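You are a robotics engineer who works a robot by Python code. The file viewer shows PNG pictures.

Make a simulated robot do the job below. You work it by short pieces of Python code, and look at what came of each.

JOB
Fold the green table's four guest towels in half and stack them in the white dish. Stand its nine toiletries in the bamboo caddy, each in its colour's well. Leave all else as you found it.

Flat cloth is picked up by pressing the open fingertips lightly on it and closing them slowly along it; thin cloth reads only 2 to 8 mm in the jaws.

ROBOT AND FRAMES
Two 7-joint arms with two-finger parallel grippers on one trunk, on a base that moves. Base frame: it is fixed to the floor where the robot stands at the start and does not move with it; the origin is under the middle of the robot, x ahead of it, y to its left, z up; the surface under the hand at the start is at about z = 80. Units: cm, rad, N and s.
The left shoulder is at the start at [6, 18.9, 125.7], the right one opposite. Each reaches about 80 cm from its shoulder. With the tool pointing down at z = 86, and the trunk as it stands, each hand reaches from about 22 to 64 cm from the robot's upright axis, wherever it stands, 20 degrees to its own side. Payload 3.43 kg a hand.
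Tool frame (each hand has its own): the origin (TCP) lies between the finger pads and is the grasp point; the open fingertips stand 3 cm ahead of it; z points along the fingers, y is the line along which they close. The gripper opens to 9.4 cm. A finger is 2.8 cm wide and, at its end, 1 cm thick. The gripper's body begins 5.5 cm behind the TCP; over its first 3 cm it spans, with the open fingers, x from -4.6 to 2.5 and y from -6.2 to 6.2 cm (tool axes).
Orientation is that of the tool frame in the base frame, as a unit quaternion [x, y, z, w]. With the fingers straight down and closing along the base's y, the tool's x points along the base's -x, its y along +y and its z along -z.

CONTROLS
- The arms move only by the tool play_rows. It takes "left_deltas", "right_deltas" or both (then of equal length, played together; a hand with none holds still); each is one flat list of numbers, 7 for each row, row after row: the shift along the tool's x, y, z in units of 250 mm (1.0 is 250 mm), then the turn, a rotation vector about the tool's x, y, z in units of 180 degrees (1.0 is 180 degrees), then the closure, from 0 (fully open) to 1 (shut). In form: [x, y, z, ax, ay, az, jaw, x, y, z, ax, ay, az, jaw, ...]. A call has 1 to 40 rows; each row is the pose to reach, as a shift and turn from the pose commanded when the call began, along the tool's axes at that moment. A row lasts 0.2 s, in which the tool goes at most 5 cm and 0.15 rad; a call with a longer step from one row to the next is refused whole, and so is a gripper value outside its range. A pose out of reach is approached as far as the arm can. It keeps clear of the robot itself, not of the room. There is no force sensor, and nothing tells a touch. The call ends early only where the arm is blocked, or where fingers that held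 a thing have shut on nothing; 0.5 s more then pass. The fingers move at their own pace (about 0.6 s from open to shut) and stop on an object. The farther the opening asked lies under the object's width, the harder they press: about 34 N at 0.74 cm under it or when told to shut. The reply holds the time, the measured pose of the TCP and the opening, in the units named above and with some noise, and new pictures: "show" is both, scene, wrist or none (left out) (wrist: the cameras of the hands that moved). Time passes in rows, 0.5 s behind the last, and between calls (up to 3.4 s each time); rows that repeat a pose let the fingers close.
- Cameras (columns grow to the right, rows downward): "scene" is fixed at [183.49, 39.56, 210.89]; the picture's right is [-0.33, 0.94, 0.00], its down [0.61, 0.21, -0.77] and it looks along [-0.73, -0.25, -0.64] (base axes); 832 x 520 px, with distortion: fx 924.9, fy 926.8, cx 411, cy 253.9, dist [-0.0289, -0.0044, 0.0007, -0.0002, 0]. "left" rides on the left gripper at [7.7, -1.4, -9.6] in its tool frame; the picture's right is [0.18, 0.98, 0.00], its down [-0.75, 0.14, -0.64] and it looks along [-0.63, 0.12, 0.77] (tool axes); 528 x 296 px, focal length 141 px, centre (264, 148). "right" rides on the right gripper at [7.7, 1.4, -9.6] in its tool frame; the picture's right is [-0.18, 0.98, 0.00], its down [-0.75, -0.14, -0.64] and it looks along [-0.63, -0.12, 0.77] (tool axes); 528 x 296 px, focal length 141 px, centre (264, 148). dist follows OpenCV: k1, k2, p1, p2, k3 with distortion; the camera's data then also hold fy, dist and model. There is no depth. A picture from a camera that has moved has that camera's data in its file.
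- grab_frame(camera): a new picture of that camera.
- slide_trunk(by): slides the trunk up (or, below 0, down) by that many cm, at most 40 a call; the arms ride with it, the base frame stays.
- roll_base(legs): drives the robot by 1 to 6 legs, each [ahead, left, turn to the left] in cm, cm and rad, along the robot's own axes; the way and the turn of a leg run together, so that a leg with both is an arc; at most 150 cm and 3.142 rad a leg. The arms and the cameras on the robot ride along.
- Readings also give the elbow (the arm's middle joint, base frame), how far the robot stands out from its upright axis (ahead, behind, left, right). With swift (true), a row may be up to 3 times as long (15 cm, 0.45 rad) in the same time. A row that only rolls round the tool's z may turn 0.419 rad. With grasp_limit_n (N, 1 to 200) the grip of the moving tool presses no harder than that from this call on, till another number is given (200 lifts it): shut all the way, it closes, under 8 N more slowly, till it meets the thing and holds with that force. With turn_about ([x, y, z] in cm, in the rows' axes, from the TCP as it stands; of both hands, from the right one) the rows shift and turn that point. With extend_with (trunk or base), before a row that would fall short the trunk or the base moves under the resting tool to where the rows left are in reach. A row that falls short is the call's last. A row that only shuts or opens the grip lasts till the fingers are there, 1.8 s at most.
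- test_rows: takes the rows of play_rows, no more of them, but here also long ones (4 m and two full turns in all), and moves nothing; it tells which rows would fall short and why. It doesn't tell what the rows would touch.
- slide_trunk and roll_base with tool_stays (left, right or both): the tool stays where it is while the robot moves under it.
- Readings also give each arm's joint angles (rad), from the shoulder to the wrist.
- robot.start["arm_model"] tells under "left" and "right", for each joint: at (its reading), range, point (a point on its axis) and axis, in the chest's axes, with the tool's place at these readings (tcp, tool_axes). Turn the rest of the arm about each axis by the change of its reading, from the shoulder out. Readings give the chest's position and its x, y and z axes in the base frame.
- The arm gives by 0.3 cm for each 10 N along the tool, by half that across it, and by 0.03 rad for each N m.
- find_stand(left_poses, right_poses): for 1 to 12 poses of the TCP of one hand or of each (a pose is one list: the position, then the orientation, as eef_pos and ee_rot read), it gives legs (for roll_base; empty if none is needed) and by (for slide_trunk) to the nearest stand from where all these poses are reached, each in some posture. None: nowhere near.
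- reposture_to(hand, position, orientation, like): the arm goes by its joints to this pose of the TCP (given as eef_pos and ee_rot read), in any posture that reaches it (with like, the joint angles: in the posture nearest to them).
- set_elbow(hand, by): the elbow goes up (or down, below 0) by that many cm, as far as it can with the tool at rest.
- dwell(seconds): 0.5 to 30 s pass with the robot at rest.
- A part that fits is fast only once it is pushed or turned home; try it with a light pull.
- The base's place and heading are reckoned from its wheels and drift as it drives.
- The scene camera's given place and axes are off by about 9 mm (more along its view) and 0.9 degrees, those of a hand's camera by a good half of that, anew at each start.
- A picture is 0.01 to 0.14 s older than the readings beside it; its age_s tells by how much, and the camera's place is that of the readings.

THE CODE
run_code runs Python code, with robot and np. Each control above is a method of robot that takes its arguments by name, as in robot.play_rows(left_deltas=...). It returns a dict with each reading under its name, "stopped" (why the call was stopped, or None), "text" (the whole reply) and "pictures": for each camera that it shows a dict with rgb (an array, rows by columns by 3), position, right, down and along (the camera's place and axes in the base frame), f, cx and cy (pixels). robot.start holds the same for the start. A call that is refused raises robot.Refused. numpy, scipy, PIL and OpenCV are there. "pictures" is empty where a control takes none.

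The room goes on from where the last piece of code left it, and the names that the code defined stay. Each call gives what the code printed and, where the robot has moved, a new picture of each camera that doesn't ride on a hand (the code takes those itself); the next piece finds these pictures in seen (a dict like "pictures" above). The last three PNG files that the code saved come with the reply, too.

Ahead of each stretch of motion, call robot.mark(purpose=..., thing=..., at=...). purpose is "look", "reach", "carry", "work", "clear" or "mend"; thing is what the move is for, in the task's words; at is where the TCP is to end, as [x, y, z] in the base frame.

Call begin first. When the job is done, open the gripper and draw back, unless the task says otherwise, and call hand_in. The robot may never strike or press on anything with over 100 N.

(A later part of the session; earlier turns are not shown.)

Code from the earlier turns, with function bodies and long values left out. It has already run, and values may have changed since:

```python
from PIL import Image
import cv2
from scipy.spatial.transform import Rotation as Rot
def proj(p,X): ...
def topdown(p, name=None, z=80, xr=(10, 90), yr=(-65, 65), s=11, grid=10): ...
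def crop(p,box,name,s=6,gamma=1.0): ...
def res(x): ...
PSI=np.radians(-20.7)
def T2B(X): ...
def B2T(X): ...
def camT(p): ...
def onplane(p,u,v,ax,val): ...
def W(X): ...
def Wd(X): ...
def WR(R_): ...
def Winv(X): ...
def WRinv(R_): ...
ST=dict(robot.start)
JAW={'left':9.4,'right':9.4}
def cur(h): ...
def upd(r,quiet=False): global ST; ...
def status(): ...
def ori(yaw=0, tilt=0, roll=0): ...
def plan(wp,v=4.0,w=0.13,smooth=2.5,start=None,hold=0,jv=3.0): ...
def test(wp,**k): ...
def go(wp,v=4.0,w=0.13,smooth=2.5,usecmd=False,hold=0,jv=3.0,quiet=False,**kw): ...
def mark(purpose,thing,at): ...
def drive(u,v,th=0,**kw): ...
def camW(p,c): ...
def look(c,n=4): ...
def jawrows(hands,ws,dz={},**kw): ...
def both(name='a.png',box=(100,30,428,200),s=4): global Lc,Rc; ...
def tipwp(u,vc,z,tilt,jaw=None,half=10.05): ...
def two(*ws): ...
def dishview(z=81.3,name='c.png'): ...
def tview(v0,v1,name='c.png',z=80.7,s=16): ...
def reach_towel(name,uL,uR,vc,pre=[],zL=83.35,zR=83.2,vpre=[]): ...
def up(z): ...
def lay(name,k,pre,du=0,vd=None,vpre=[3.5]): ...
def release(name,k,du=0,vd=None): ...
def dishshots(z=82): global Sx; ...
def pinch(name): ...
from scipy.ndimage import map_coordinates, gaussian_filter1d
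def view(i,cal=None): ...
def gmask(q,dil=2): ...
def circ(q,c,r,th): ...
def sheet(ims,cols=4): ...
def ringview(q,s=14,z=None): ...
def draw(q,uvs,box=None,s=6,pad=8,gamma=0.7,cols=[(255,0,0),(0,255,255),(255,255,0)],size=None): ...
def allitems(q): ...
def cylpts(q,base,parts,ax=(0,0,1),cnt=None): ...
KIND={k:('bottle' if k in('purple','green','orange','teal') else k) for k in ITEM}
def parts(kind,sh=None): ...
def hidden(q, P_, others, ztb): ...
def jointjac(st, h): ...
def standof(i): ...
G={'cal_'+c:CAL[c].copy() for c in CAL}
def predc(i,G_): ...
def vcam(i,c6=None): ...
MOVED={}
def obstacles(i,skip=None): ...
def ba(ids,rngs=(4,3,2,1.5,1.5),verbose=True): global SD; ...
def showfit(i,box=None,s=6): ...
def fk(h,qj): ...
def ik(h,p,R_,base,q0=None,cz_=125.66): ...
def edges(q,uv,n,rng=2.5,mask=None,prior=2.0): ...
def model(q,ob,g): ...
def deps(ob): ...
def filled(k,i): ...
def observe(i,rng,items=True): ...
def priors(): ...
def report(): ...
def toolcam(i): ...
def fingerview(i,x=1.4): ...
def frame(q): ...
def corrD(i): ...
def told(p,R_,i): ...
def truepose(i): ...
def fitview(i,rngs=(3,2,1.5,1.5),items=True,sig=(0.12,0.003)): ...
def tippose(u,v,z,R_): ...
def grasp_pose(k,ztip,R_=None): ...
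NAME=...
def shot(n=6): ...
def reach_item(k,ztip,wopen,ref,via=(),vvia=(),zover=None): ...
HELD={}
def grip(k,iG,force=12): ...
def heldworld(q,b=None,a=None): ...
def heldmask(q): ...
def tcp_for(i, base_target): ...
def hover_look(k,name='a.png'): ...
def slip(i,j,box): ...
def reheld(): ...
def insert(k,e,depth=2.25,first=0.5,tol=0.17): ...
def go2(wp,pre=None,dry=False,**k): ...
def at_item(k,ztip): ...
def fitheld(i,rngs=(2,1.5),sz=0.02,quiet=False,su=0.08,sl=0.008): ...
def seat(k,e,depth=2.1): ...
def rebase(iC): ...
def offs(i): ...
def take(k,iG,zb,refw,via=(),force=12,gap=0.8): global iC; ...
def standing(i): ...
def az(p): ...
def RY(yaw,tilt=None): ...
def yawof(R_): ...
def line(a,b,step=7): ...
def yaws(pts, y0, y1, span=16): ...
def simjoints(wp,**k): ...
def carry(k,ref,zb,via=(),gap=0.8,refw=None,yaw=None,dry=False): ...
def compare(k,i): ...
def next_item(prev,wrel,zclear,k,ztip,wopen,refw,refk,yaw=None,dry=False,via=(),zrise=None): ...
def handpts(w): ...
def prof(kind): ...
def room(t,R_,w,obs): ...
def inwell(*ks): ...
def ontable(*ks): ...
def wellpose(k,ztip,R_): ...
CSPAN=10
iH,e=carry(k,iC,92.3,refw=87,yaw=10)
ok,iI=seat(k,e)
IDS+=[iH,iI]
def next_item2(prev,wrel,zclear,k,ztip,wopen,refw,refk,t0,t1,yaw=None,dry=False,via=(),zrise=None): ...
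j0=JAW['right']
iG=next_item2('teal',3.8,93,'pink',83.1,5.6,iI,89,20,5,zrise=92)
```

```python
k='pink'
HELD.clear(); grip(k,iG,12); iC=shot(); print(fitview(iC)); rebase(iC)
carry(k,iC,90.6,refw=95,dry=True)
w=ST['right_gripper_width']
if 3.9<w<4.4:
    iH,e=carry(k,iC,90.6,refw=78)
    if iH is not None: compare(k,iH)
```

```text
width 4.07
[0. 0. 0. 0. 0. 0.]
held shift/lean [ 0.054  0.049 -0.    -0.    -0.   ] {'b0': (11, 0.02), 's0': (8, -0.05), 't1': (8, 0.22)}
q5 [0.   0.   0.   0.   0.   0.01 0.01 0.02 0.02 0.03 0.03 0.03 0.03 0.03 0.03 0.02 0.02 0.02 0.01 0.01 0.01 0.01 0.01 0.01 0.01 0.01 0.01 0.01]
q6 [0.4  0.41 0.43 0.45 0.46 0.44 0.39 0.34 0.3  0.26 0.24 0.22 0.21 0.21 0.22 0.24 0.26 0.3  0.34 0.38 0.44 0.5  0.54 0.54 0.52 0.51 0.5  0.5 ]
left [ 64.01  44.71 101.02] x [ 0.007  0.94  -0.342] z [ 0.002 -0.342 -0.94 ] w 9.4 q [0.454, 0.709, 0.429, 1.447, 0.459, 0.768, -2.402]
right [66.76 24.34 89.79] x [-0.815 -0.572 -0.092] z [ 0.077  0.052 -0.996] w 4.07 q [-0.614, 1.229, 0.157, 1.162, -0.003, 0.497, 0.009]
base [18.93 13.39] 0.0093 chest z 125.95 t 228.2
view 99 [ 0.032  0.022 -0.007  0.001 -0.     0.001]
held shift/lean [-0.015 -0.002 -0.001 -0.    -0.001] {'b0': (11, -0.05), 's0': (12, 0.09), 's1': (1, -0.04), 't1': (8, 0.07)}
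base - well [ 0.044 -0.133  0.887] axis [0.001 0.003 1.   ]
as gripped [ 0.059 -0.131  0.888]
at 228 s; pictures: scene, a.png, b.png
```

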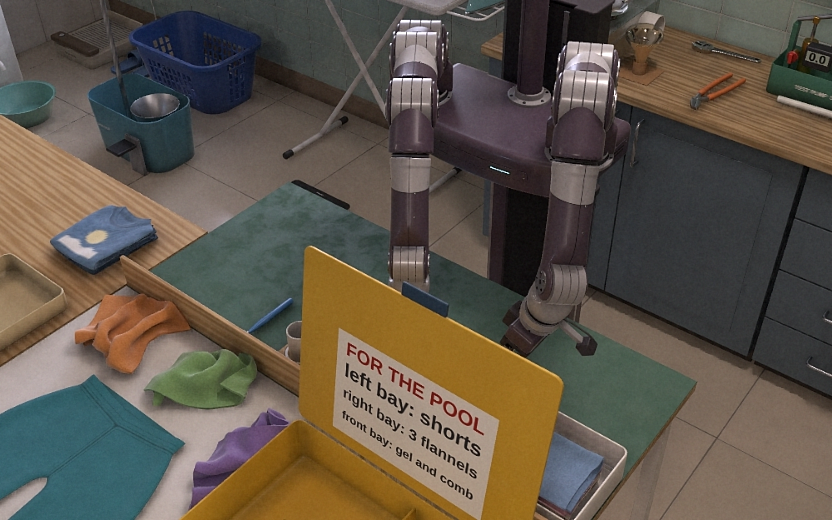

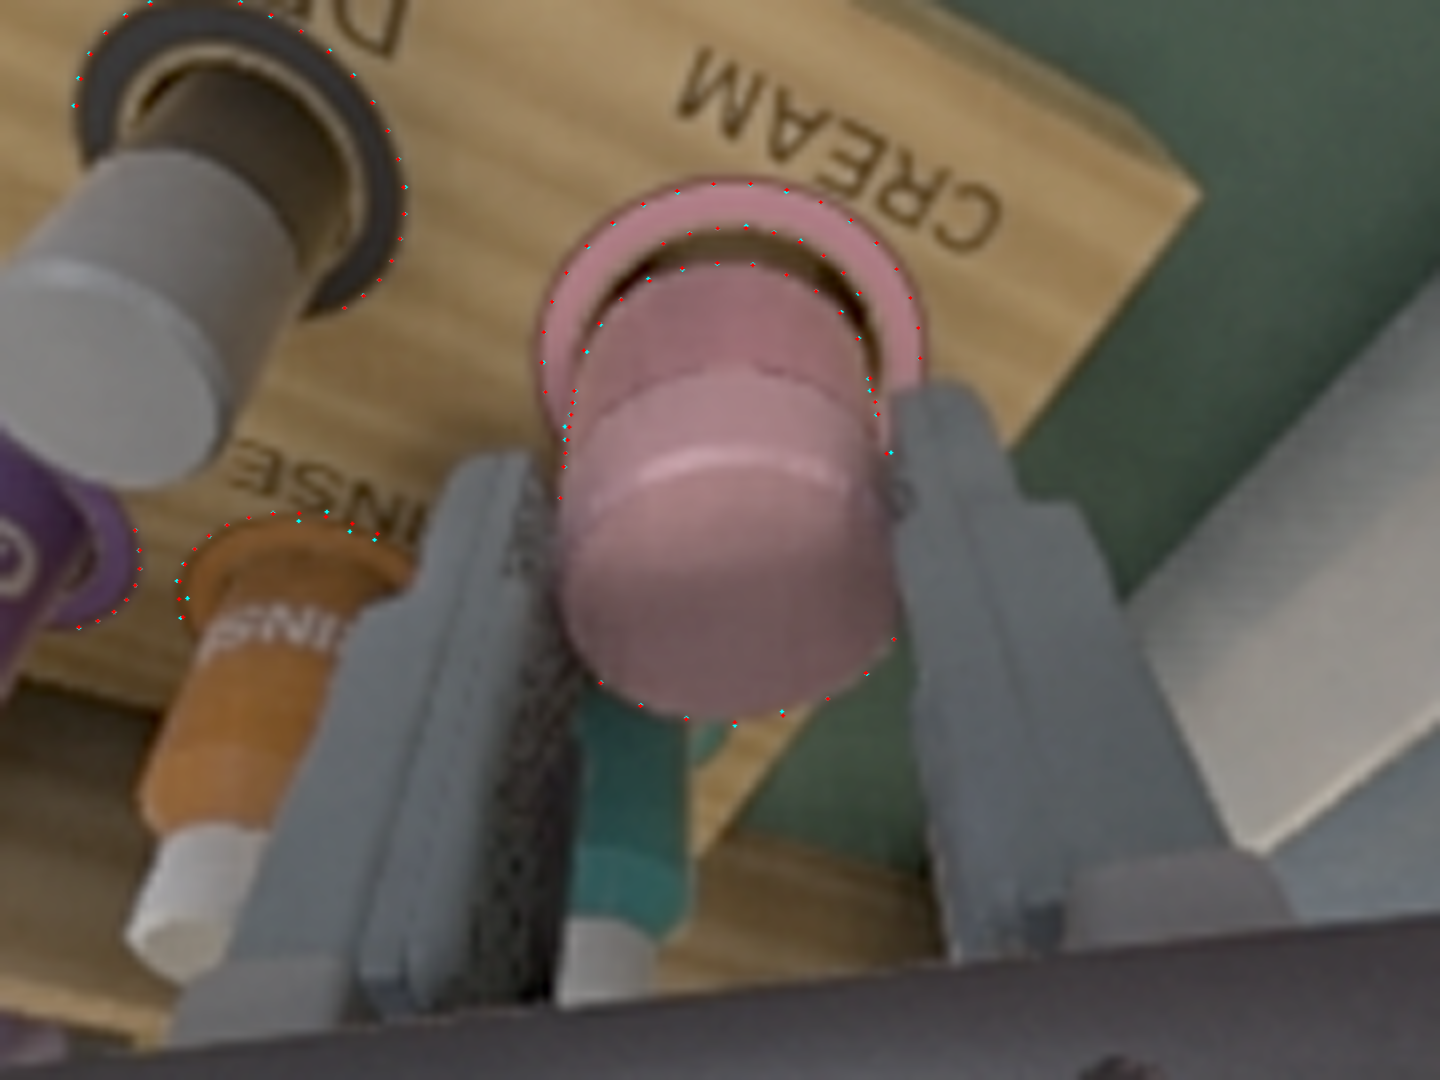

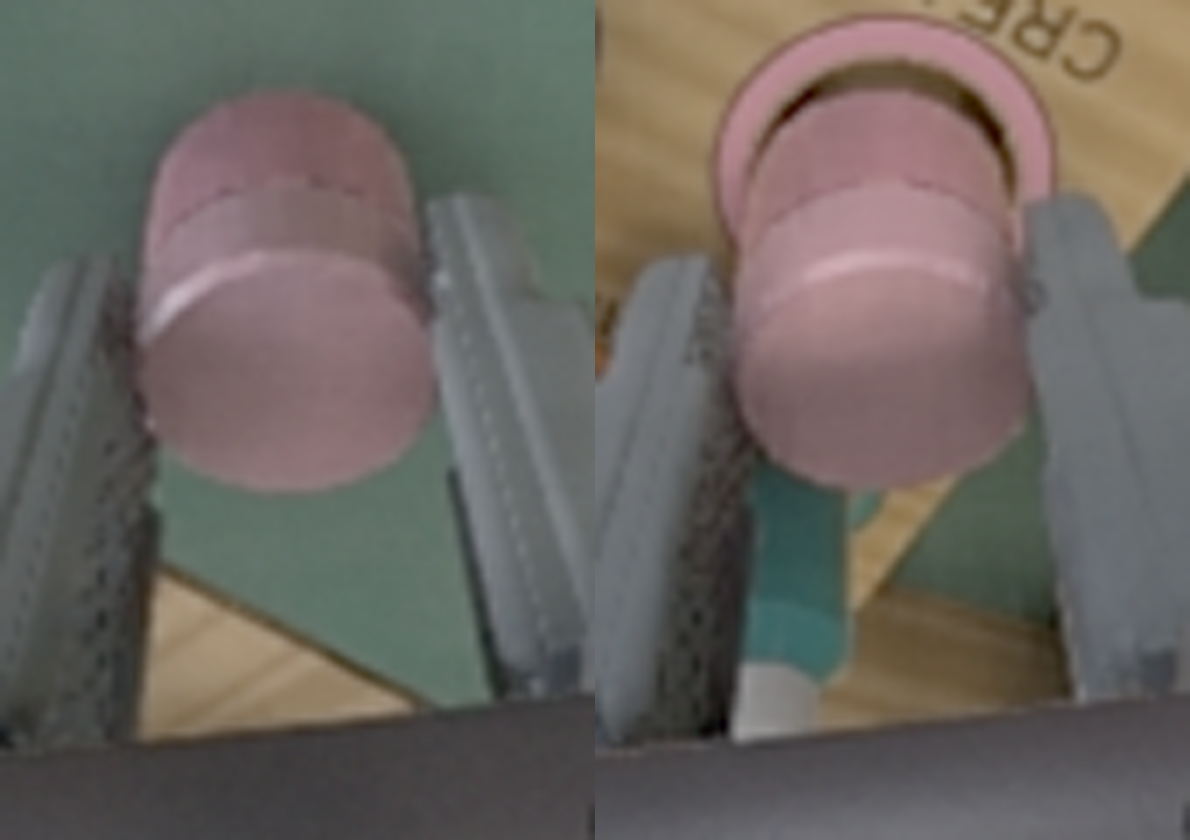

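```python
ok,iI=seat(k,e); status()
```

```text
lag 1 [-0.006 -0.002  0.047]
lag 2 [-0.062 -0.023  0.037]
True
view 100 [ 0.039  0.009  0.015  0.001 -0.001  0.001]
held shift/lean [-0.017  0.002 -0.001 -0.    -0.   ] {'s0': (2, -0.04), 's1': (1, -0.19), 't1': (8, 0.22)}
base - well [-0.086 -0.022 -2.065] axis [0.001 0.004 1.   ]
left [ 64.01  44.71 101.02] x [ 0.007  0.94  -0.342] z [ 0.002 -0.342 -0.94 ] w 9.4 q [0.454, 0.707, 0.429, 1.447, 0.459, 0.768, -2.402]
right [66.65 24.45 86.84] x [-0.815 -0.572 -0.09 ] z [ 0.075  0.051 -0.996] w 4.08 q [-0.618, 1.314, 0.155, 1.093, -0.005, 0.485, 0.014]
base [18.93 13.39] 0.0093 chest z 125.96 t 230.2
at 230 s; pictures: scene, a.png
```

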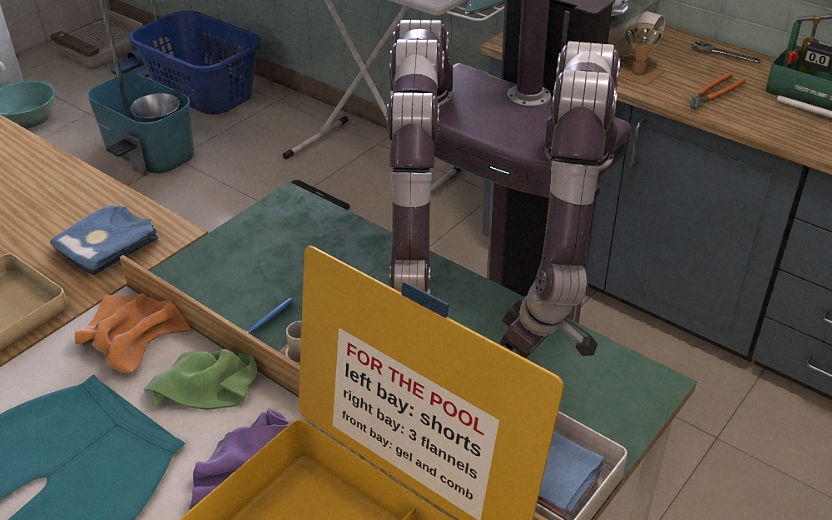

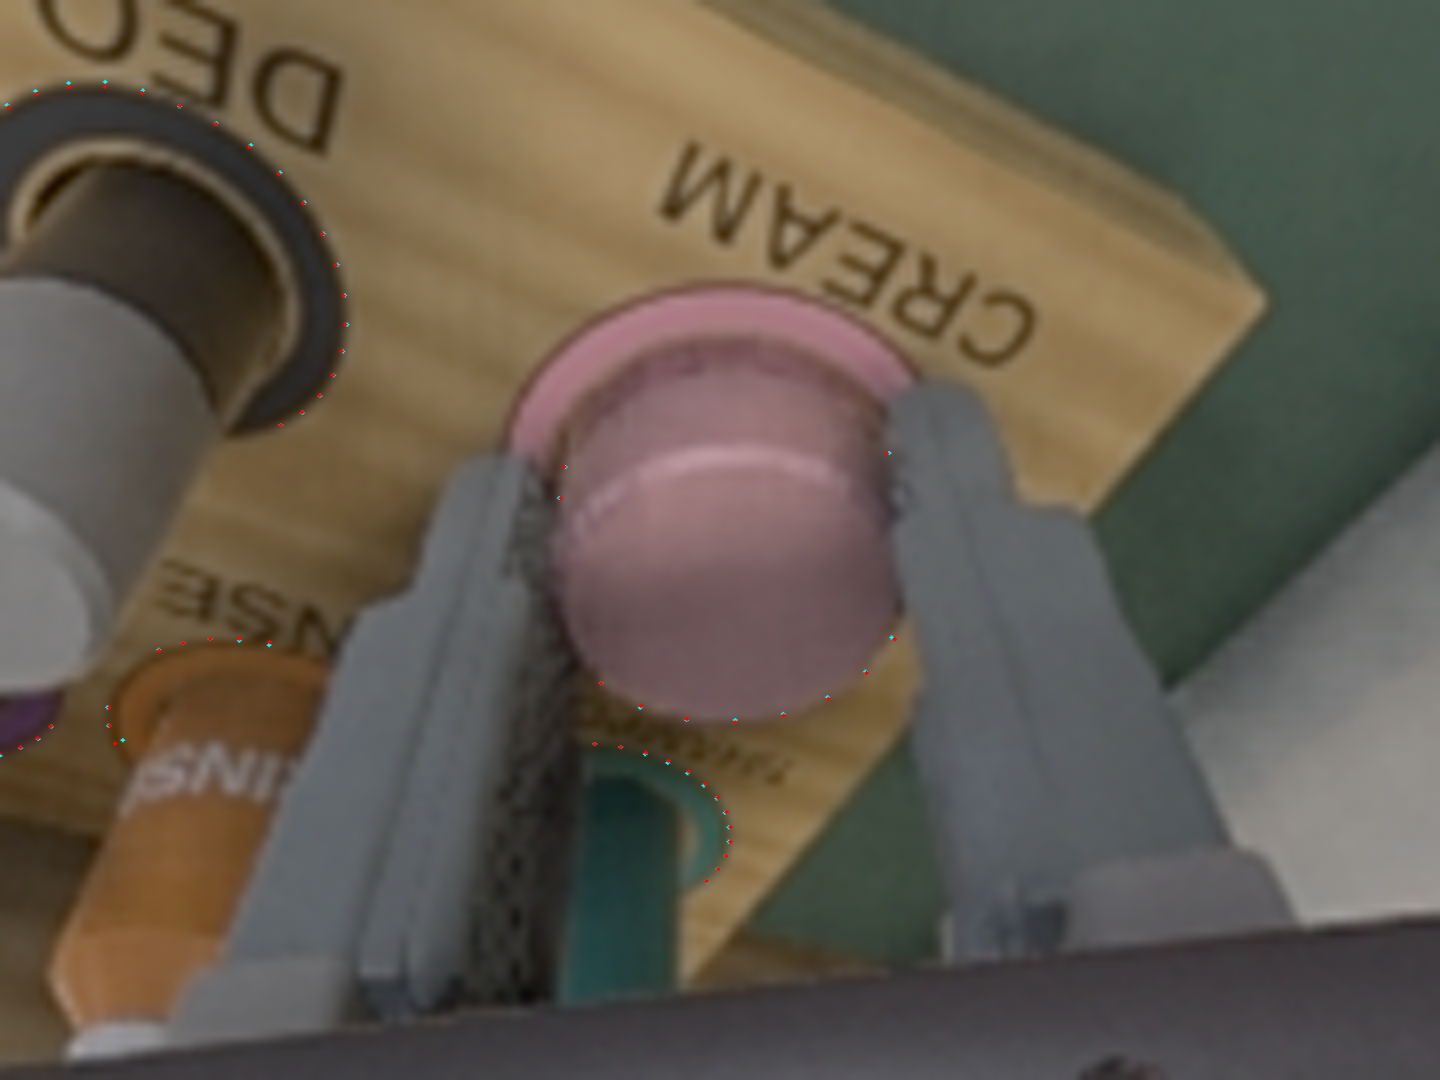

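```python
IDS+=[iH,iI]
ims=[]
for i in (72,76,80,85,89,56):
    q=vcam(i); P=proj(q,np.array([[60,-11,81],[79,-11,81]])); print(i,q['position'],P.round())
```

```text
72 [59.674 -3.832 93.425] [[114. -35.]
 [237. 146.]]
76 [ 54.732 -14.428  93.538] [[311.  30.]
 [299. 151.]]
80 [ 52.359 -20.675  92.974] [[386.  51.]
 [330. 155.]]
85 [ 63.436 -11.774  93.599] [[ 209. -373.]
 [ 306.  118.]]
89 [ 63.349 -24.066  94.855] [[-10000. -10000.]
 [   503.     14.]]
56 [ 43.454 -19.85  110.067] [[192. 101.]
 [113. 115.]]
at 230 s; pictures: none, as the robot has not moved
```

```python
ims=[topdown(vcam(i),None,z=80.9,xr=(58,80),yr=(-15,-7),s=40,grid=2) for i in (72,76,80,85,68)]
Image.fromarray(np.hstack(ims)).save('a.png')
Image.fromarray(np.hstack([crop(view(76),(270,20,350,170),None,6,0.7),crop(view(85),(230,0,350,150),None,6,0.7)])).save('b.png')
Image.fromarray(np.hstack([crop(view(72),(110,0,260,165),None,5,0.7),crop(view(80),(300,0,420,165),None,5,0.7)])).save('c.png')
```

```text
at 230 s; pictures: a.png, b.png, c.png
```

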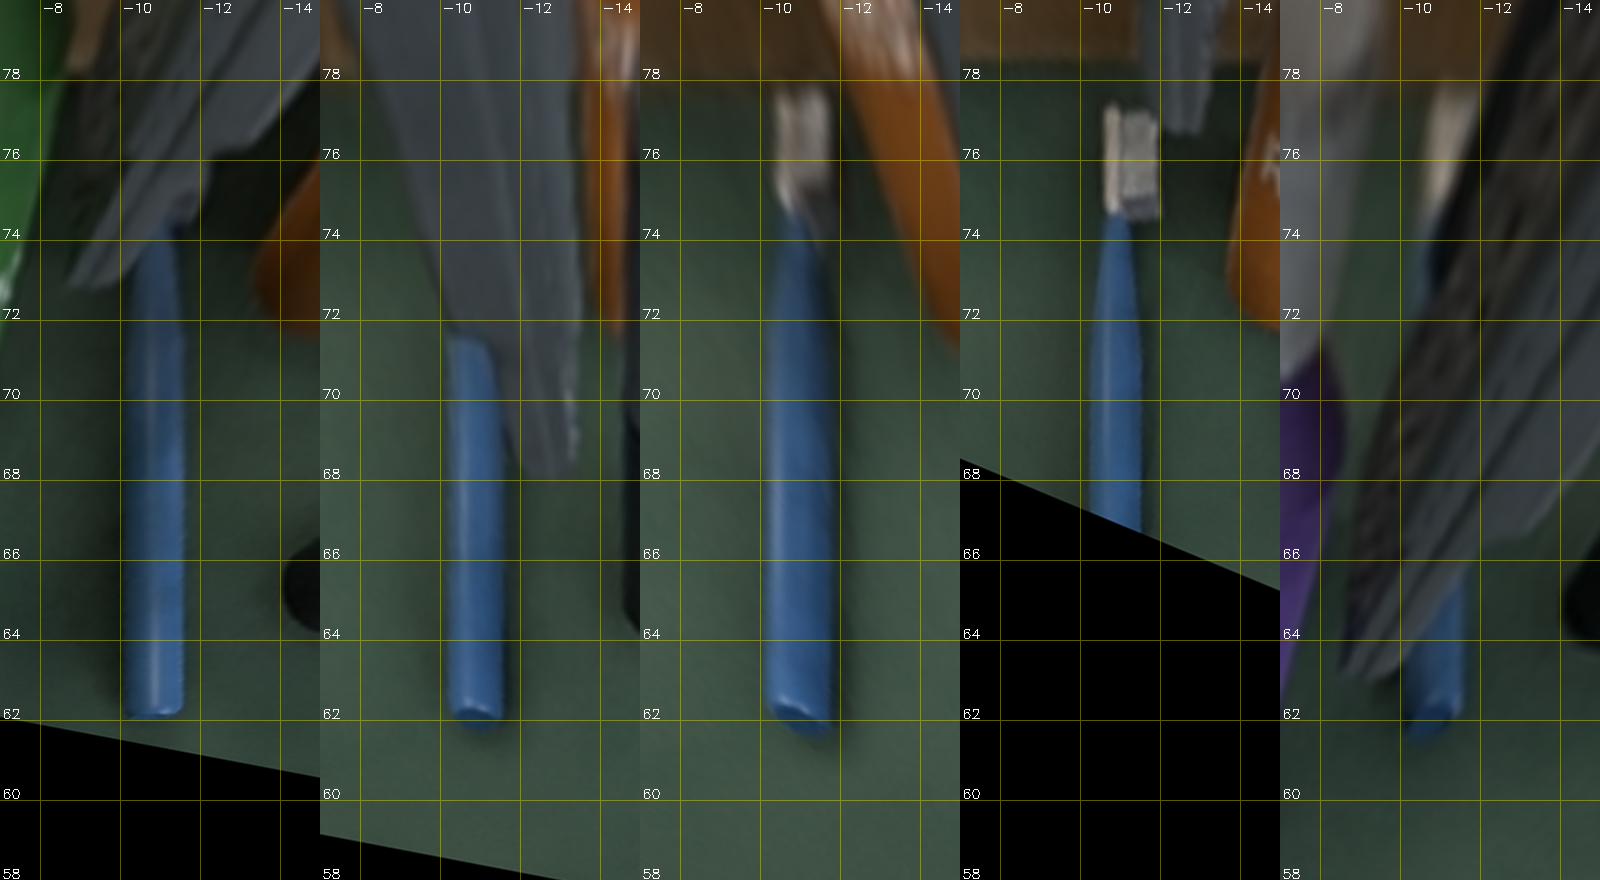

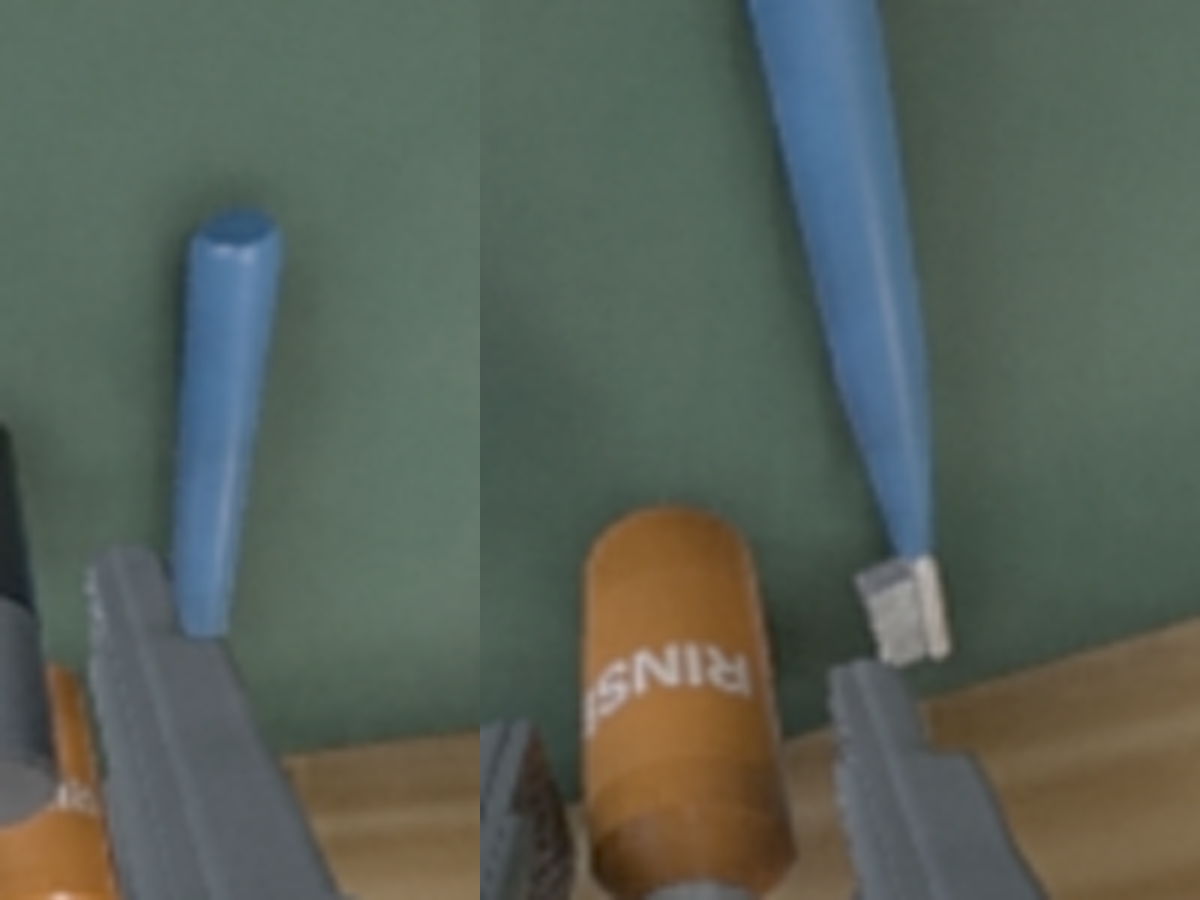

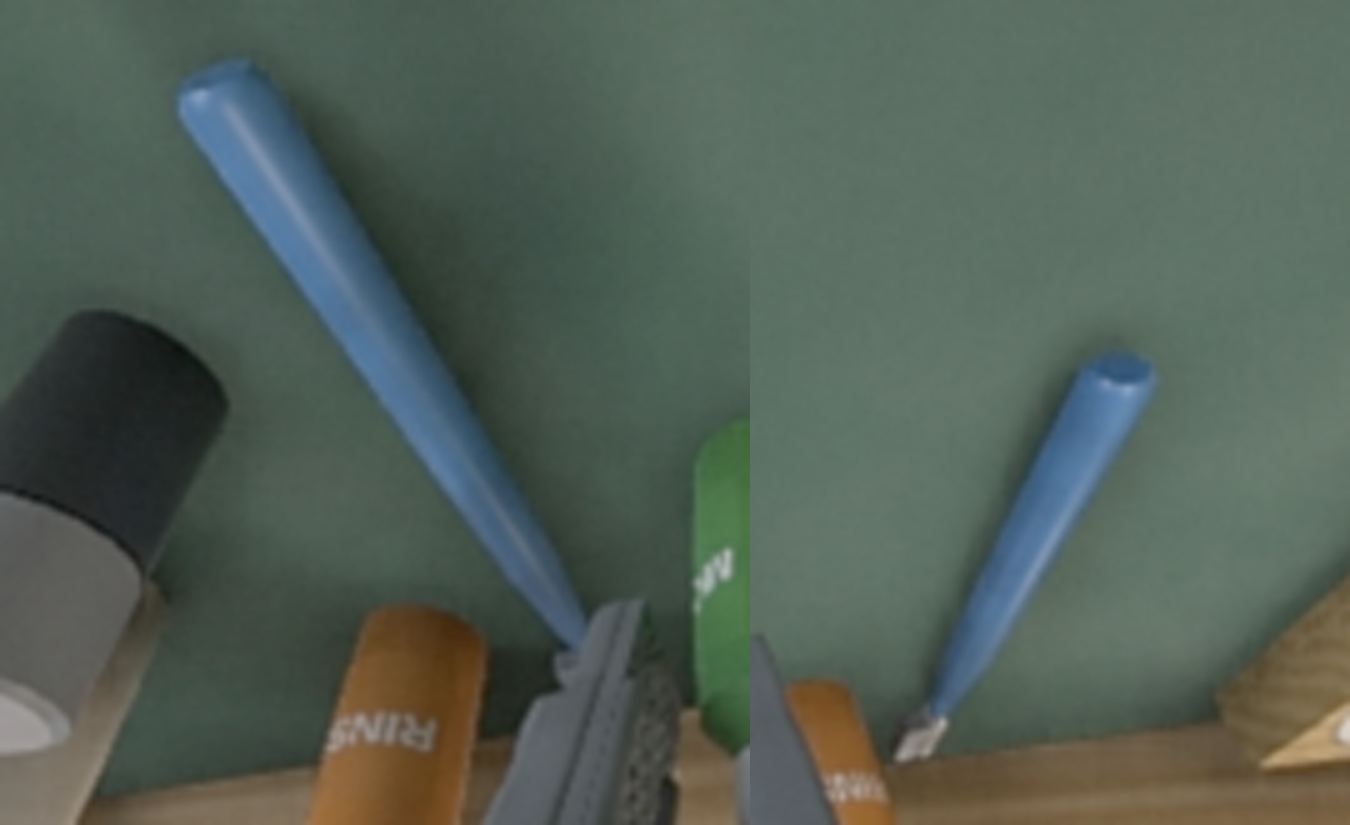

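```python
from scipy.optimize import least_squares
def brushpts(q,e0,ax,r,s=np.linspace(0.5,8.5,17)):
    # silhouette points of a cylinder from e0 along ax; returns uv and outward normals
    C=e0+s[:,None]*ax; d=q['position']-C; d=d-(d@ax)[:,None]*ax; D=np.linalg.norm(d,axis=1,keepdims=True); d/=D
    t=np.cross(ax,d); c=r/D; U=[];N=[]
    for sg in(-1,1):
        n3=c*d+sg*np.sqrt(1-c*c)*t; X=C+r*n3; uv=proj(q,X); tg=proj(q,X+0.05*ax)-uv; tg/=np.linalg.norm(tg,axis=1,keepdims=True)+1e-9
        n=np.stack([-tg[:,1],tg[:,0]],1); o=proj(q,X+0.05*n3)-uv; n*=np.sign((n*o).sum(1))[:,None]; U.append(uv);N.append(n)
    return np.vstack(U),np.vstack(N)
def endpts(q,e0,ax,r,ch=0.12):
    # outline of the handle's end (chamfered), as the convex hull's extreme points
    a=np.cross(ax,[0.3,0.9,0.1]); a/=np.linalg.norm(a); b=np.cross(ax,a); th=np.linspace(0,2*np.pi,90,endpoint=False)[:,None]
    ring=np.cos(th)*a+np.sin(th)*b
    X=np.vstack([e0+(r-ch)*ring,e0+ch*ax+r*ring,e0+0.3*ch*ax+(r-0.3*ch)*ring]); uv=proj(q,X)
    d=proj(q,e0[None])[0]-proj(q,(e0+0.5*ax)[None])[0]; a0=np.arctan2(d[1],d[0]); an=a0+np.radians(np.linspace(-50,50,7)); N=np.stack([np.cos(an),np.sin(an)],1)
    return uv[np.argmax(N@uv.T,1)],N
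def bmodel(q,e0,ax,r,s=np.linspace(0.5,8.5,17)):
    A,n=brushpts(q,e0,ax,r,s); B,m=endpts(q,e0,ax,r); return np.vstack([A,B]),np.vstack([n,m])
def blueok(q,uv,n):
    im=q['rgb'].astype(float); f=lambda P:np.stack([map_coordinates(im[...,c],[P[:,1],P[:,0]],order=1,mode='nearest') for c in range(3)],-1)
    a=f(uv-2*n); b=f(uv+2.5*n); return (a[:,2]>1.25*a[:,0])&(b[:,2]<1.15*b[:,0]+4)
def unp(x): 
    ax=np.array([1,x[3],x[4]]); return x[:3],ax/np.linalg.norm(ax),x[5]
x=np.array([62.1,-10.9,80.93,0,0,0.63]); VS=(72,76,80,85)
for rng in(2.5,1.5,1.5):
    obs=[]
    for i in VS:
        q=vcam(i); uv,n=bmodel(q,*unp(x)); off,st,ok=edges(q,uv,n,rng); ok&=blueok(q,uv+off[:,None]*n,n); obs.append((q,uv+off[:,None]*n,n,ok))
    f=lambda x:np.concatenate([((bmodel(q,*unp(x))[0]-P)*n).sum(1)[ok] for q,P,n,ok in obs])
    s_=least_squares(f,x,loss='soft_l1',f_scale=0.3); x=s_.x; print(x,np.sqrt(np.mean(s_.fun**2)),[o[3].sum() for o in obs])
BR=x.copy()
Image.fromarray(np.hstack([cv2.resize(draw(q,[P[ok],bmodel(q,*unp(x))[0]],None,6,cols=[(0,255,255),(255,0,0)]),None,fx=1,fy=1)[:600,:].copy() if False else np.pad(im_:=draw(q,[P[ok],bmodel(q,*unp(x))[0][ok]],None,7,cols=[(0,255,255),(255,0,0)]),((0,max(0,800-im_.shape[0])),(0,0),(0,0)))[:800] for q,P,n,ok in obs])).save('a.png')
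am=robot.start['arm_model']['right']; print(am)
```

```text
[ 62.145 -10.873  80.783  -0.001   0.003   0.638] 0.3611014646061905 [np.int64(38), np.int64(40), np.int64(41), np.int64(15)]
[ 62.139 -10.876  80.793  -0.      0.      0.637] 0.3558512127229948 [np.int64(39), np.int64(39), np.int64(41), np.int64(15)]
[ 62.139 -10.876  80.793  -0.      0.      0.637] 0.35377144879853645 [np.int64(39), np.int64(39), np.int64(41), np.int64(15)]
{'at': [0.54192, 0.15132, 0.68591, 2.14239, 0.00454, 0.15464, -0.54768], 'range': [[-2.25147, 2.25147], [-0.31416, 2.70526], [-0.45379, 1.65806], [0.03491, 2.56563], [-2.86234, 2.86234], [-2.00713, 0.95993], [-3.00197, 3.00197]], 'point': [[5.84, -18.75, -9.93], [5.82, -18.74, 0.07], [7.85, -19.96, 15.77], [19.93, -27.23, 23.85], [24.07, -29.72, 15.87], [26.64, -31.27, -2.27], [26.69, -31.3, -9.27]], 'axis': [[0.0014, -0.0011, -1.0], [0.5158, 0.8567, -0.0002], [0.5158, 0.8567, -0.0002], [0.5158, 0.8567, -0.0002], [0.1395, -0.0843, -0.9866], [0.5196, 0.8544, 0.0005], [0.0079, -0.0043, -1.0]], 'slides': [False, False, False, False, False, False, False], 'tcp': [26.8, -31.36, -22.77], 'tool_axes': [[-1.0, -0.0014, -0.0079], [-0.0014, 1.0, -0.0043], [0.0079, -0.0043, -1.0]]}
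at 230 s; pictures: a.png
```

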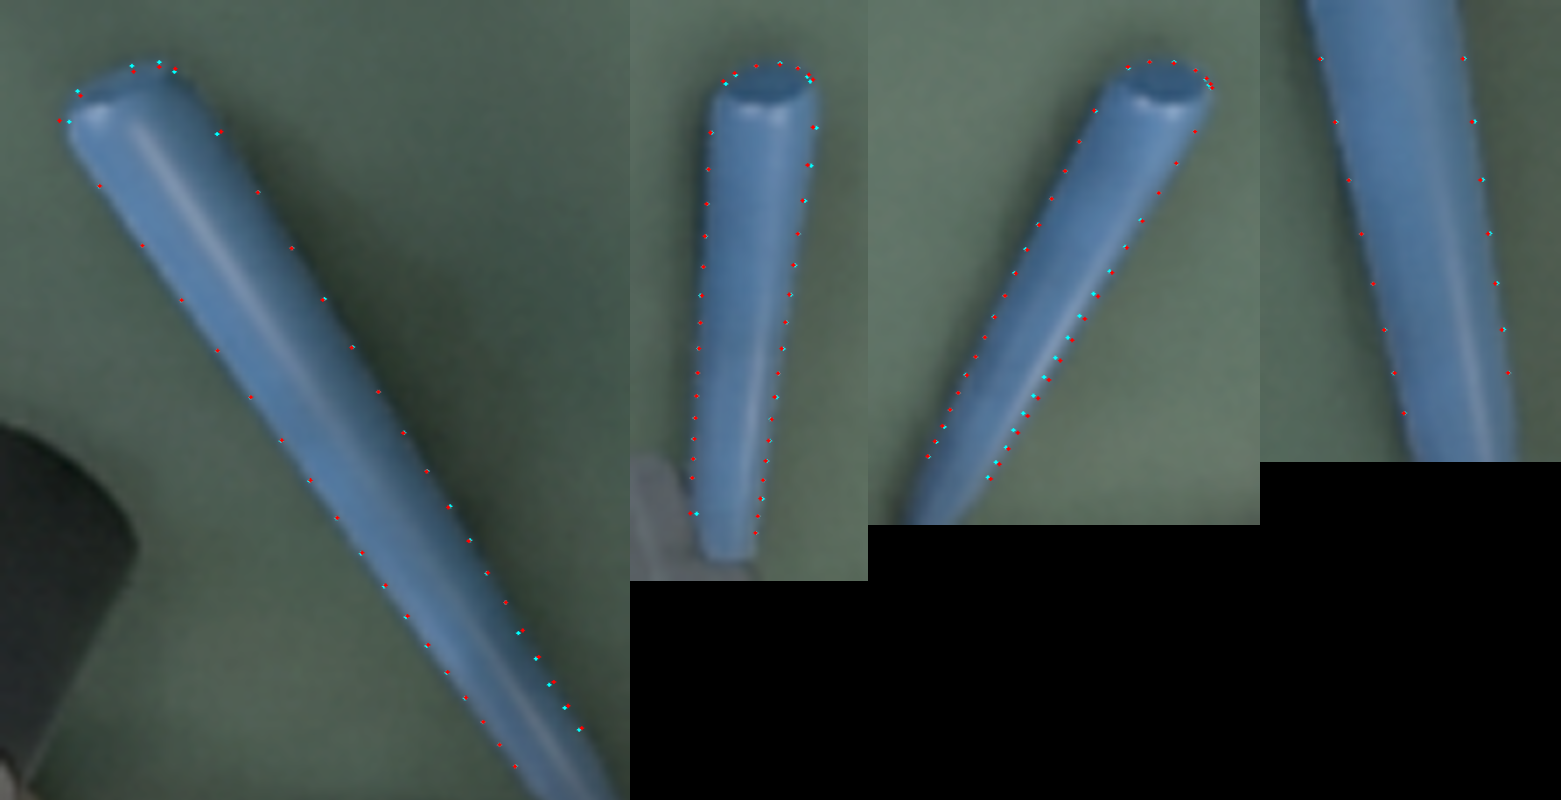

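```python
sc=robot.grab_frame(camera='scene')['pictures']['scene'] if False else None
```

```text
at 230 s; pictures: none, as the robot has not moved
```

```python
qs=look('scene',6); iS=qs['id']; qs=vcam(iS)
Image.fromarray(crop(qs,(490,255,620,375),None,9,0.55)).save('a.png')
# lid edge: bottom corner and top corner
for px in [(305,248),(300,420),(562,380)]:
    print(px,[onplane(qs,*px,0,u).round(1) for u in (83,86,90,95)])
# left hand model
tl,Rl=cur('left')
dn=np.array([-0.75,0.14,-0.64]); al=np.array([-0.63,0.12,0.77]); rt=np.array([0.18,0.98,0])
box=np.array([[7.7,-1.4,-9.6]+a*2.1*dn+b*2.1*rt+c*al for a in(-1,1) for b in(-1,1) for c in(0,-2.3)])
body=np.array([[x_,y_,z_] for x_ in(-4.6,2.5) for y_ in(-6.2,6.2) for z_ in(-5.5,-8.5)])
Image.fromarray(draw(qs,[proj(qs,tl+Rl.apply(box)),proj(qs,tl+Rl.apply(body)),proj(qs,tl+Rl.apply([[7.7,-1.4,-9.6],[0,0,-13.5],[0,0,-20.5]]))],(490,255,620,375),9,gamma=0.55)).save('a.png')
```

```text
(305, 248) [array([ 83. ,  18.6, 122.6]), array([ 86. ,  21.9, 126.2]), array([ 90. ,  26.4, 130.9]), array([ 95. ,  31.9, 136.9])]
(300, 420) [array([83. , 11.5, 77.6]), array([86. , 15.1, 82.9]), array([90. , 20. , 90.1]), array([95., 26., 99.])]
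(562, 380) [array([ 83. ,  64.5, 123.3]), array([ 86. ,  66. , 126.8]), array([ 90. ,  68. , 131.5]), array([ 95. ,  70.5, 137.4])]
at 230 s; pictures: a.png
```

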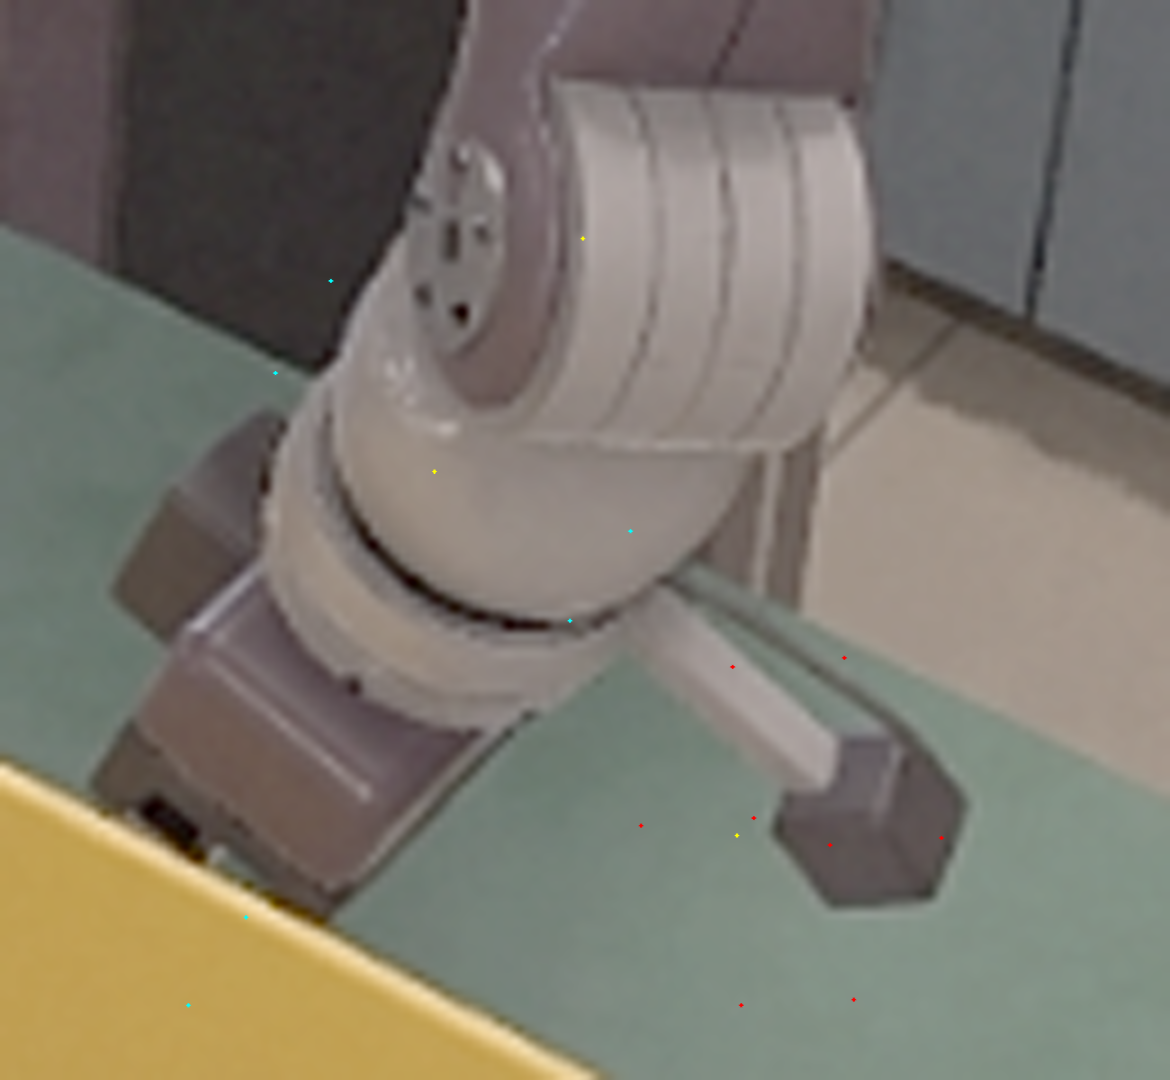

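```python
print(ST['robot x, y, heading'], ST['chest position'])
b_=ST['robot x, y, heading']; bp_=W([b_[0],b_[1],0]); Rh=Rot.from_euler('z',-(b_[2]-PSI)); print(bp_)
def ikw(p,R_,q0=None,cz_=125.9,db=(0,0)):
    return ik('right',Rh.apply(p-bp_-[db[0],db[1],0]),Rh*R_,(0,0),q0,cz_)
E0,AX,RB=unp(BR); E0=np.array([62.2,-10.88,80.93]); AX=np.array([1.,0,0])
def pickpose(s,beta,clear=0.15):
    R_=ori(0,-beta); z=R_.apply([0,0,1]); xx=R_.apply([1,0,0])
    zt=G['z'][0]+clear+1.4*abs(xx[2])   # height of the fingertip's middle
    d=(E0[2]-zt)/-z[2]                   # how far up the finger the brush's axis crosses
    c=E0+s*AX; p=c-(3-d)*z
    return p,R_,d
for beta in (10,15,20,25,30):
    for cz_ in (125.9,132,138):
        p,R_,d=pickpose(6.5,beta); print(beta,cz_,p,round(d,2),*ikw(p,R_,cz_=cz_))
```

```text
[22.44, 5.83, -0.352] [22.66, 6.08, 125.96]
[18.931 13.386  0.   ]
10 125.9 [ 69.178 -10.88   83.642] 0.25 [ 0.12  1.35  0.29  0.95 -0.03  0.73 -0.09] 0.0
10 132 [ 69.178 -10.88   83.642] 0.25 [ 0.12  1.61  0.19  0.76 -0.03  0.75 -0.09] 0.0
10 138 [ 69.178 -10.88   83.642] 0.25 [ 0.12  2.09 -0.17  0.49 -0.02  0.91 -0.1 ] 0.01
15 125.9 [ 69.443 -10.88   83.704] 0.13 [ 0.12  1.45  0.2   0.84 -0.04  0.9  -0.09] 0.0
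15 132 [ 69.443 -10.88   83.704] 0.13 [ 0.12  1.86 -0.21  0.84 -0.03  0.91 -0.09] 0.23
15 138 [ 69.443 -10.88   83.704] 0.13 [ 0.12  2.06 -0.21  0.61 -0.03  0.91 -0.09] 1.83
20 125.9 [ 69.723 -10.88   83.742] 0.01 [ 0.12  1.65 -0.21  1.1  -0.04  0.91 -0.08] 1.72
20 132 [ 69.723 -10.88   83.742] 0.01 [ 0.12  1.83 -0.21  0.9  -0.04  0.91 -0.08] 2.36
20 138 [ 69.723 -10.88   83.742] 0.01 [ 0.12  2.02 -0.21  0.69 -0.04  0.91 -0.08] 3.79
25 125.9 [ 70.017 -10.88   83.755] -0.12 [ 0.11  1.63 -0.21  1.14 -0.05  0.91 -0.07] 3.96
25 132 [ 70.017 -10.88   83.755] -0.12 [ 0.11  1.81 -0.21  0.95 -0.05  0.91 -0.07] 4.53
25 138 [ 70.017 -10.88   83.755] -0.12 [ 0.11  1.99 -0.21  0.75 -0.05  0.91 -0.07] 5.82
30 125.9 [ 70.324 -10.88   83.742] -0.25 [ 0.11  1.62 -0.21  1.18 -0.06  0.91 -0.06] 6.23
30 132 [ 70.324 -10.88   83.742] -0.25 [ 0.11  1.8  -0.21  1.   -0.06  0.91 -0.06] 6.74
30 138 [ 70.324 -10.88   83.742] -0.25 [ 0.11  1.96 -0.21  0.81 -0.06  0.91 -0.06] 7.92
at 230 s; pictures: none, as the robot has not moved
```

```python
iL=look('left',12)['id']; tl,Rl=truepose(iL); print(tl,cur('left')[0])
def cambox(h,a=1.2,d=2.4,front=0.0):
    s=1 if h=='right' else -1
    dn=np.array([-0.75,-0.14*s,-0.64]); al=np.array([-0.63,-0.12*s,0.77]); rt=np.array([-0.18*s,0.98,0])
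    return np.array([[7.7,1.4*s,-9.6]+i*a*dn+j*a*rt+c*al for i in(-1,1) for j in(-1,1) for c in(front,front-d)])
A=draw(qs,[proj(qs,tl+Rl.apply(cambox('left'))),proj(qs,tl+Rl.apply(body)),proj(qs,tl+Rl.apply([[7.7,-1.4,-9.6],[0,0,-13.5],[0,0,-20.5]]))],(490,255,620,375),9,gamma=0.55)
Image.fromarray(A).save('a.png')
ql=vcam(iL); c=proj(ql,np.array([[*G['ring_blue'][:2],83.15+z_] for z_ in(0,5,10,15)])); print(ql['position'],c)
Image.fromarray(draw(ql,[c],(int(c[0,0])-70,max(int(c[0,1])-60,0),int(c[0,0])+70,int(c[0,1])+60),8)).save('b.png')
```

```text
[ 63.658  45.352 100.915] [ 64.008  44.712 101.02 ]
[ 62.628  55.249 106.736] [[254.204 160.495]
 [252.857 172.516]
 [251.375 185.738]
 [249.737 200.352]]
at 230 s; pictures: a.png, b.png
```

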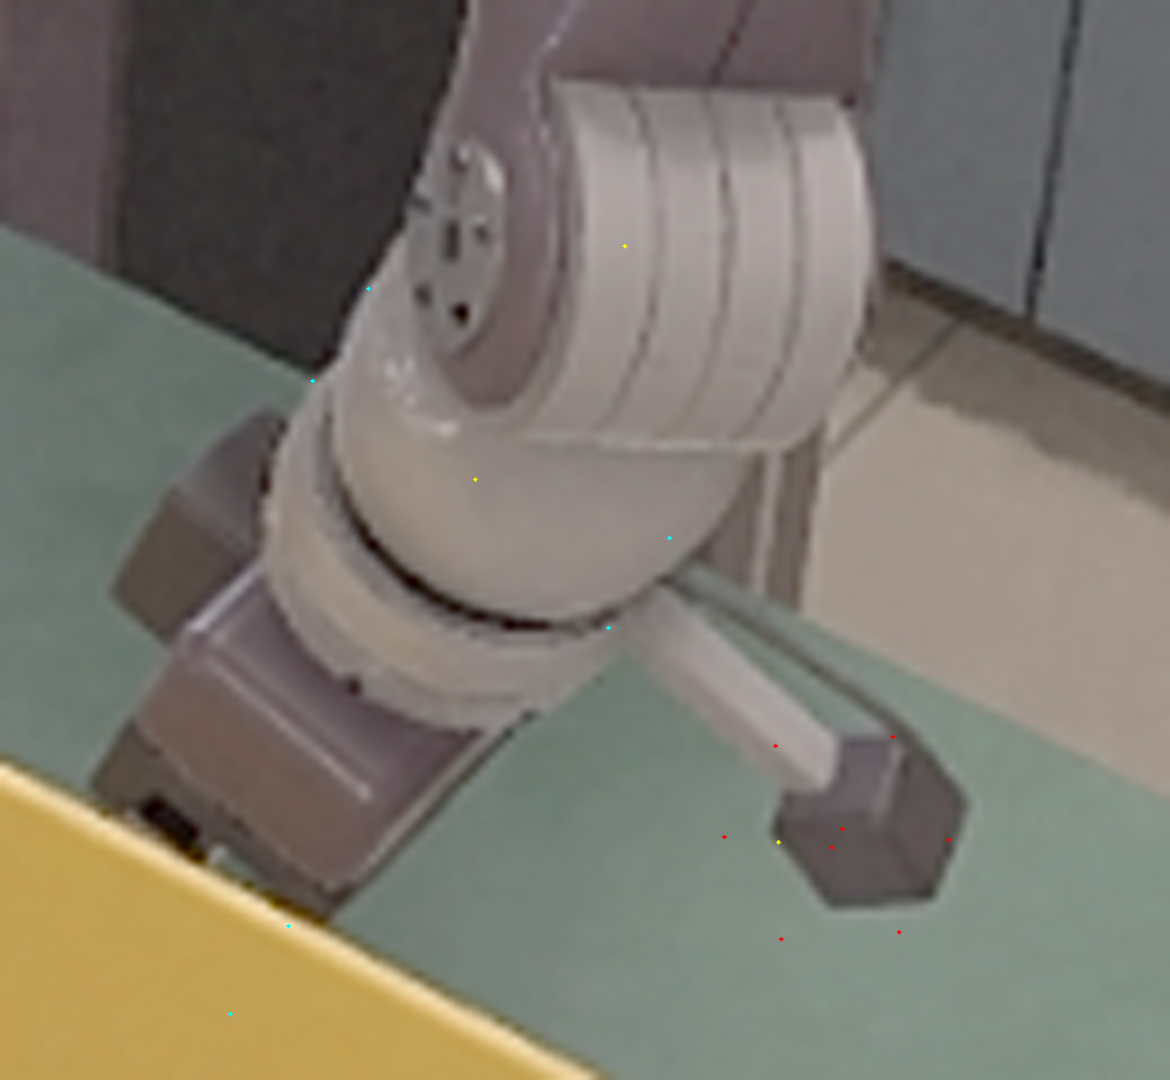

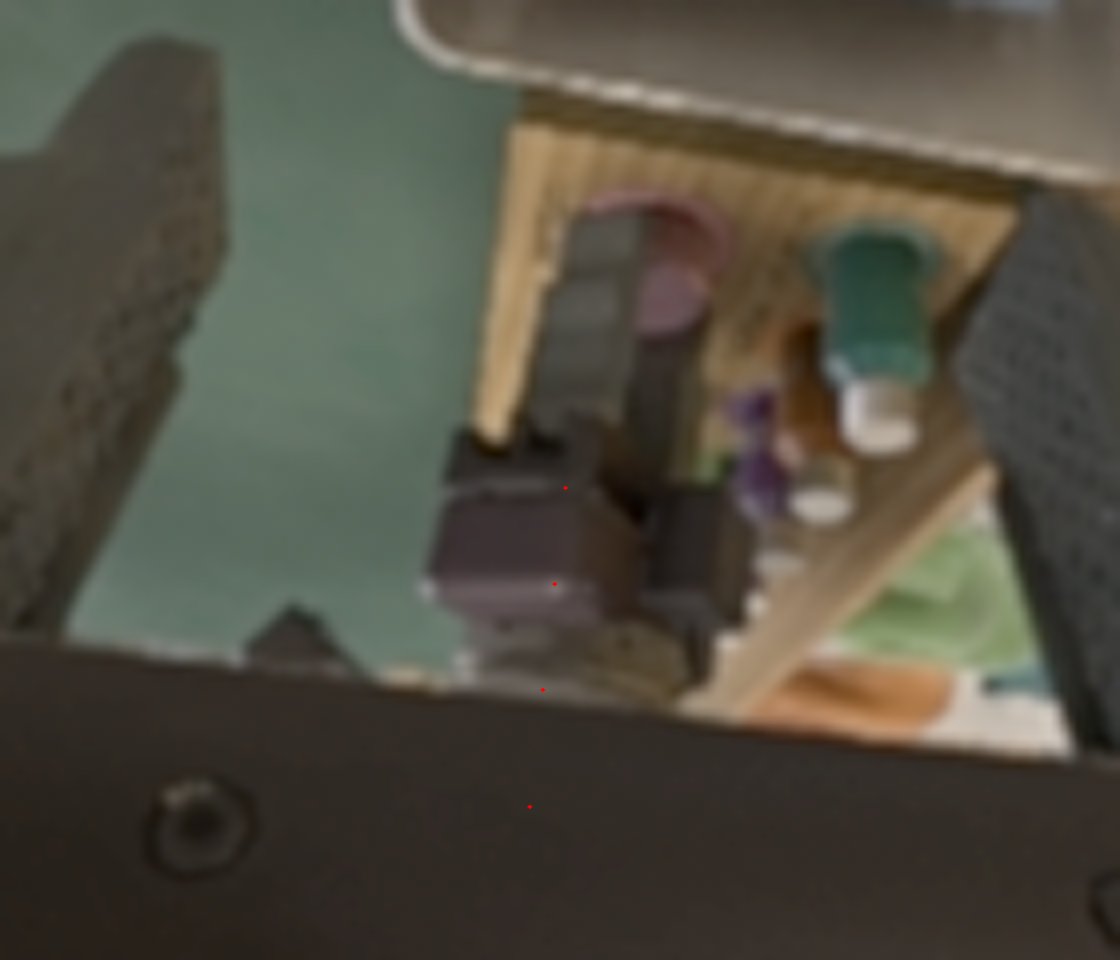

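```python
BETA=13; SG=7.7
def handpts2(w):
    P_=handpts(w)[:-125]
    th=np.linspace(0,2*np.pi,16)[:,None]; cyl=np.vstack([np.hstack([4.6*np.cos(th),4.6*np.sin(th),0*th+z_]) for z_ in(-10,-13.5,-17,-20.5,-24)])
    return np.vstack([P_,cambox('right',1.2,2.7),cyl])
ALLW=inwell('white','green','purple','orange','teal','yellow','black','pink')
def room2(t,R_,w,extra=None,obs=ALLW):
    X=t+R_.apply(handpts2(w)); out={}
    if extra is not None: X=np.vstack([X,extra])
    for name,(p,kind,z0) in obs.items():
        r,z=prof(kind); d=np.linalg.norm(X[:,:2]-p,axis=1)
        out[name]=np.sqrt(np.maximum(d[:,None]-r,0)**2+(X[:,2:3]-z0-z)**2).min()
    out['board']=np.sqrt(np.maximum(78.6-X[:,0],0)**2+np.maximum(X[:,2]-88.7,0)**2).min()
    out['caddy']=np.linalg.norm(np.maximum(np.maximum([61.2,-0.2,0]-X,X-[77.4,29.8,G['z'][1]]),0),axis=1).min()
    out['table']=X[:,2].min()-G['z'][0]
    return {k:round(float(v),2) for k,v in out.items() if v<3}
pP,RP,d_=pickpose(SG,BETA,0.08); print(pP,d_,room2(pP,RP,3.5),ikw(pP,RP))
offE=RP.inv().apply(E0-pP); axT=RP.inv().apply(AX); print(offE,axT)
WB=np.array([*G['ring_blue'][:2],G['z'][1]]); yB=az(WB[:2]); print(yB)
for dz in(0.8,-2.05):
    R_=RY(yB,90-BETA); p=WB+[0,0,dz]-R_.apply(offE); print(p,R_.apply(axT),room2(p,R_,4),ikw(p,R_,q0=[-.2,.9,.6,1.6,0,-1.3,0]))
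    print(test({'right':[(*told(p,R_,iI),4)]})['text'] if dz<0 else '')
print(test({'right':[(*told(pP,RP,iI),4)]})['text'])
```

```text
[ 70.519 -10.88   83.612] 0.24741380314020756 {'board': 2.14, 'table': 0.08} (array([ 0.12,  1.47,  0.19,  0.82, -0.03,  0.89, -0.09]), np.float64(0.0))
[7.503 0.    4.485] [-0.974  0.    -0.225]
12.924939555987539
[63.286  4.04  92.259] [-0.  0.  1.] {} (array([-0.24,  1.14,  0.85,  1.57,  0.03, -1.76,  0.01]), np.float64(0.0))

[63.286  4.04  89.409] [-0.  0.  1.] {'table': 1.32} (array([-0.24,  1.25,  0.83,  1.48,  0.03, -1.75,  0.01]), np.float64(0.0))
13 rows: right hand would fall short: row 7, 8, 9, 10, 11, 12, 13 (row 7: joint 3, 5 at its end (1 is at the shoulder); short by 1.0 cm and 0.052 rad; another posture of the arm reaches the last pose; with extend_with the robot looks for a place from which the rows are in reach)
right hand would fall short: row 7, 8, 9, 10, 11, 12, 13 (row 7: joint 3, 5 at its end (1 is at the shoulder); short by 1.0 cm and 0.052 rad; another posture of the arm reaches the last pose; with extend_with the robot looks for a place from which the rows are in reach)
12 rows: every row is in reach
every row is in reach
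at 230 s; pictures: scene
```

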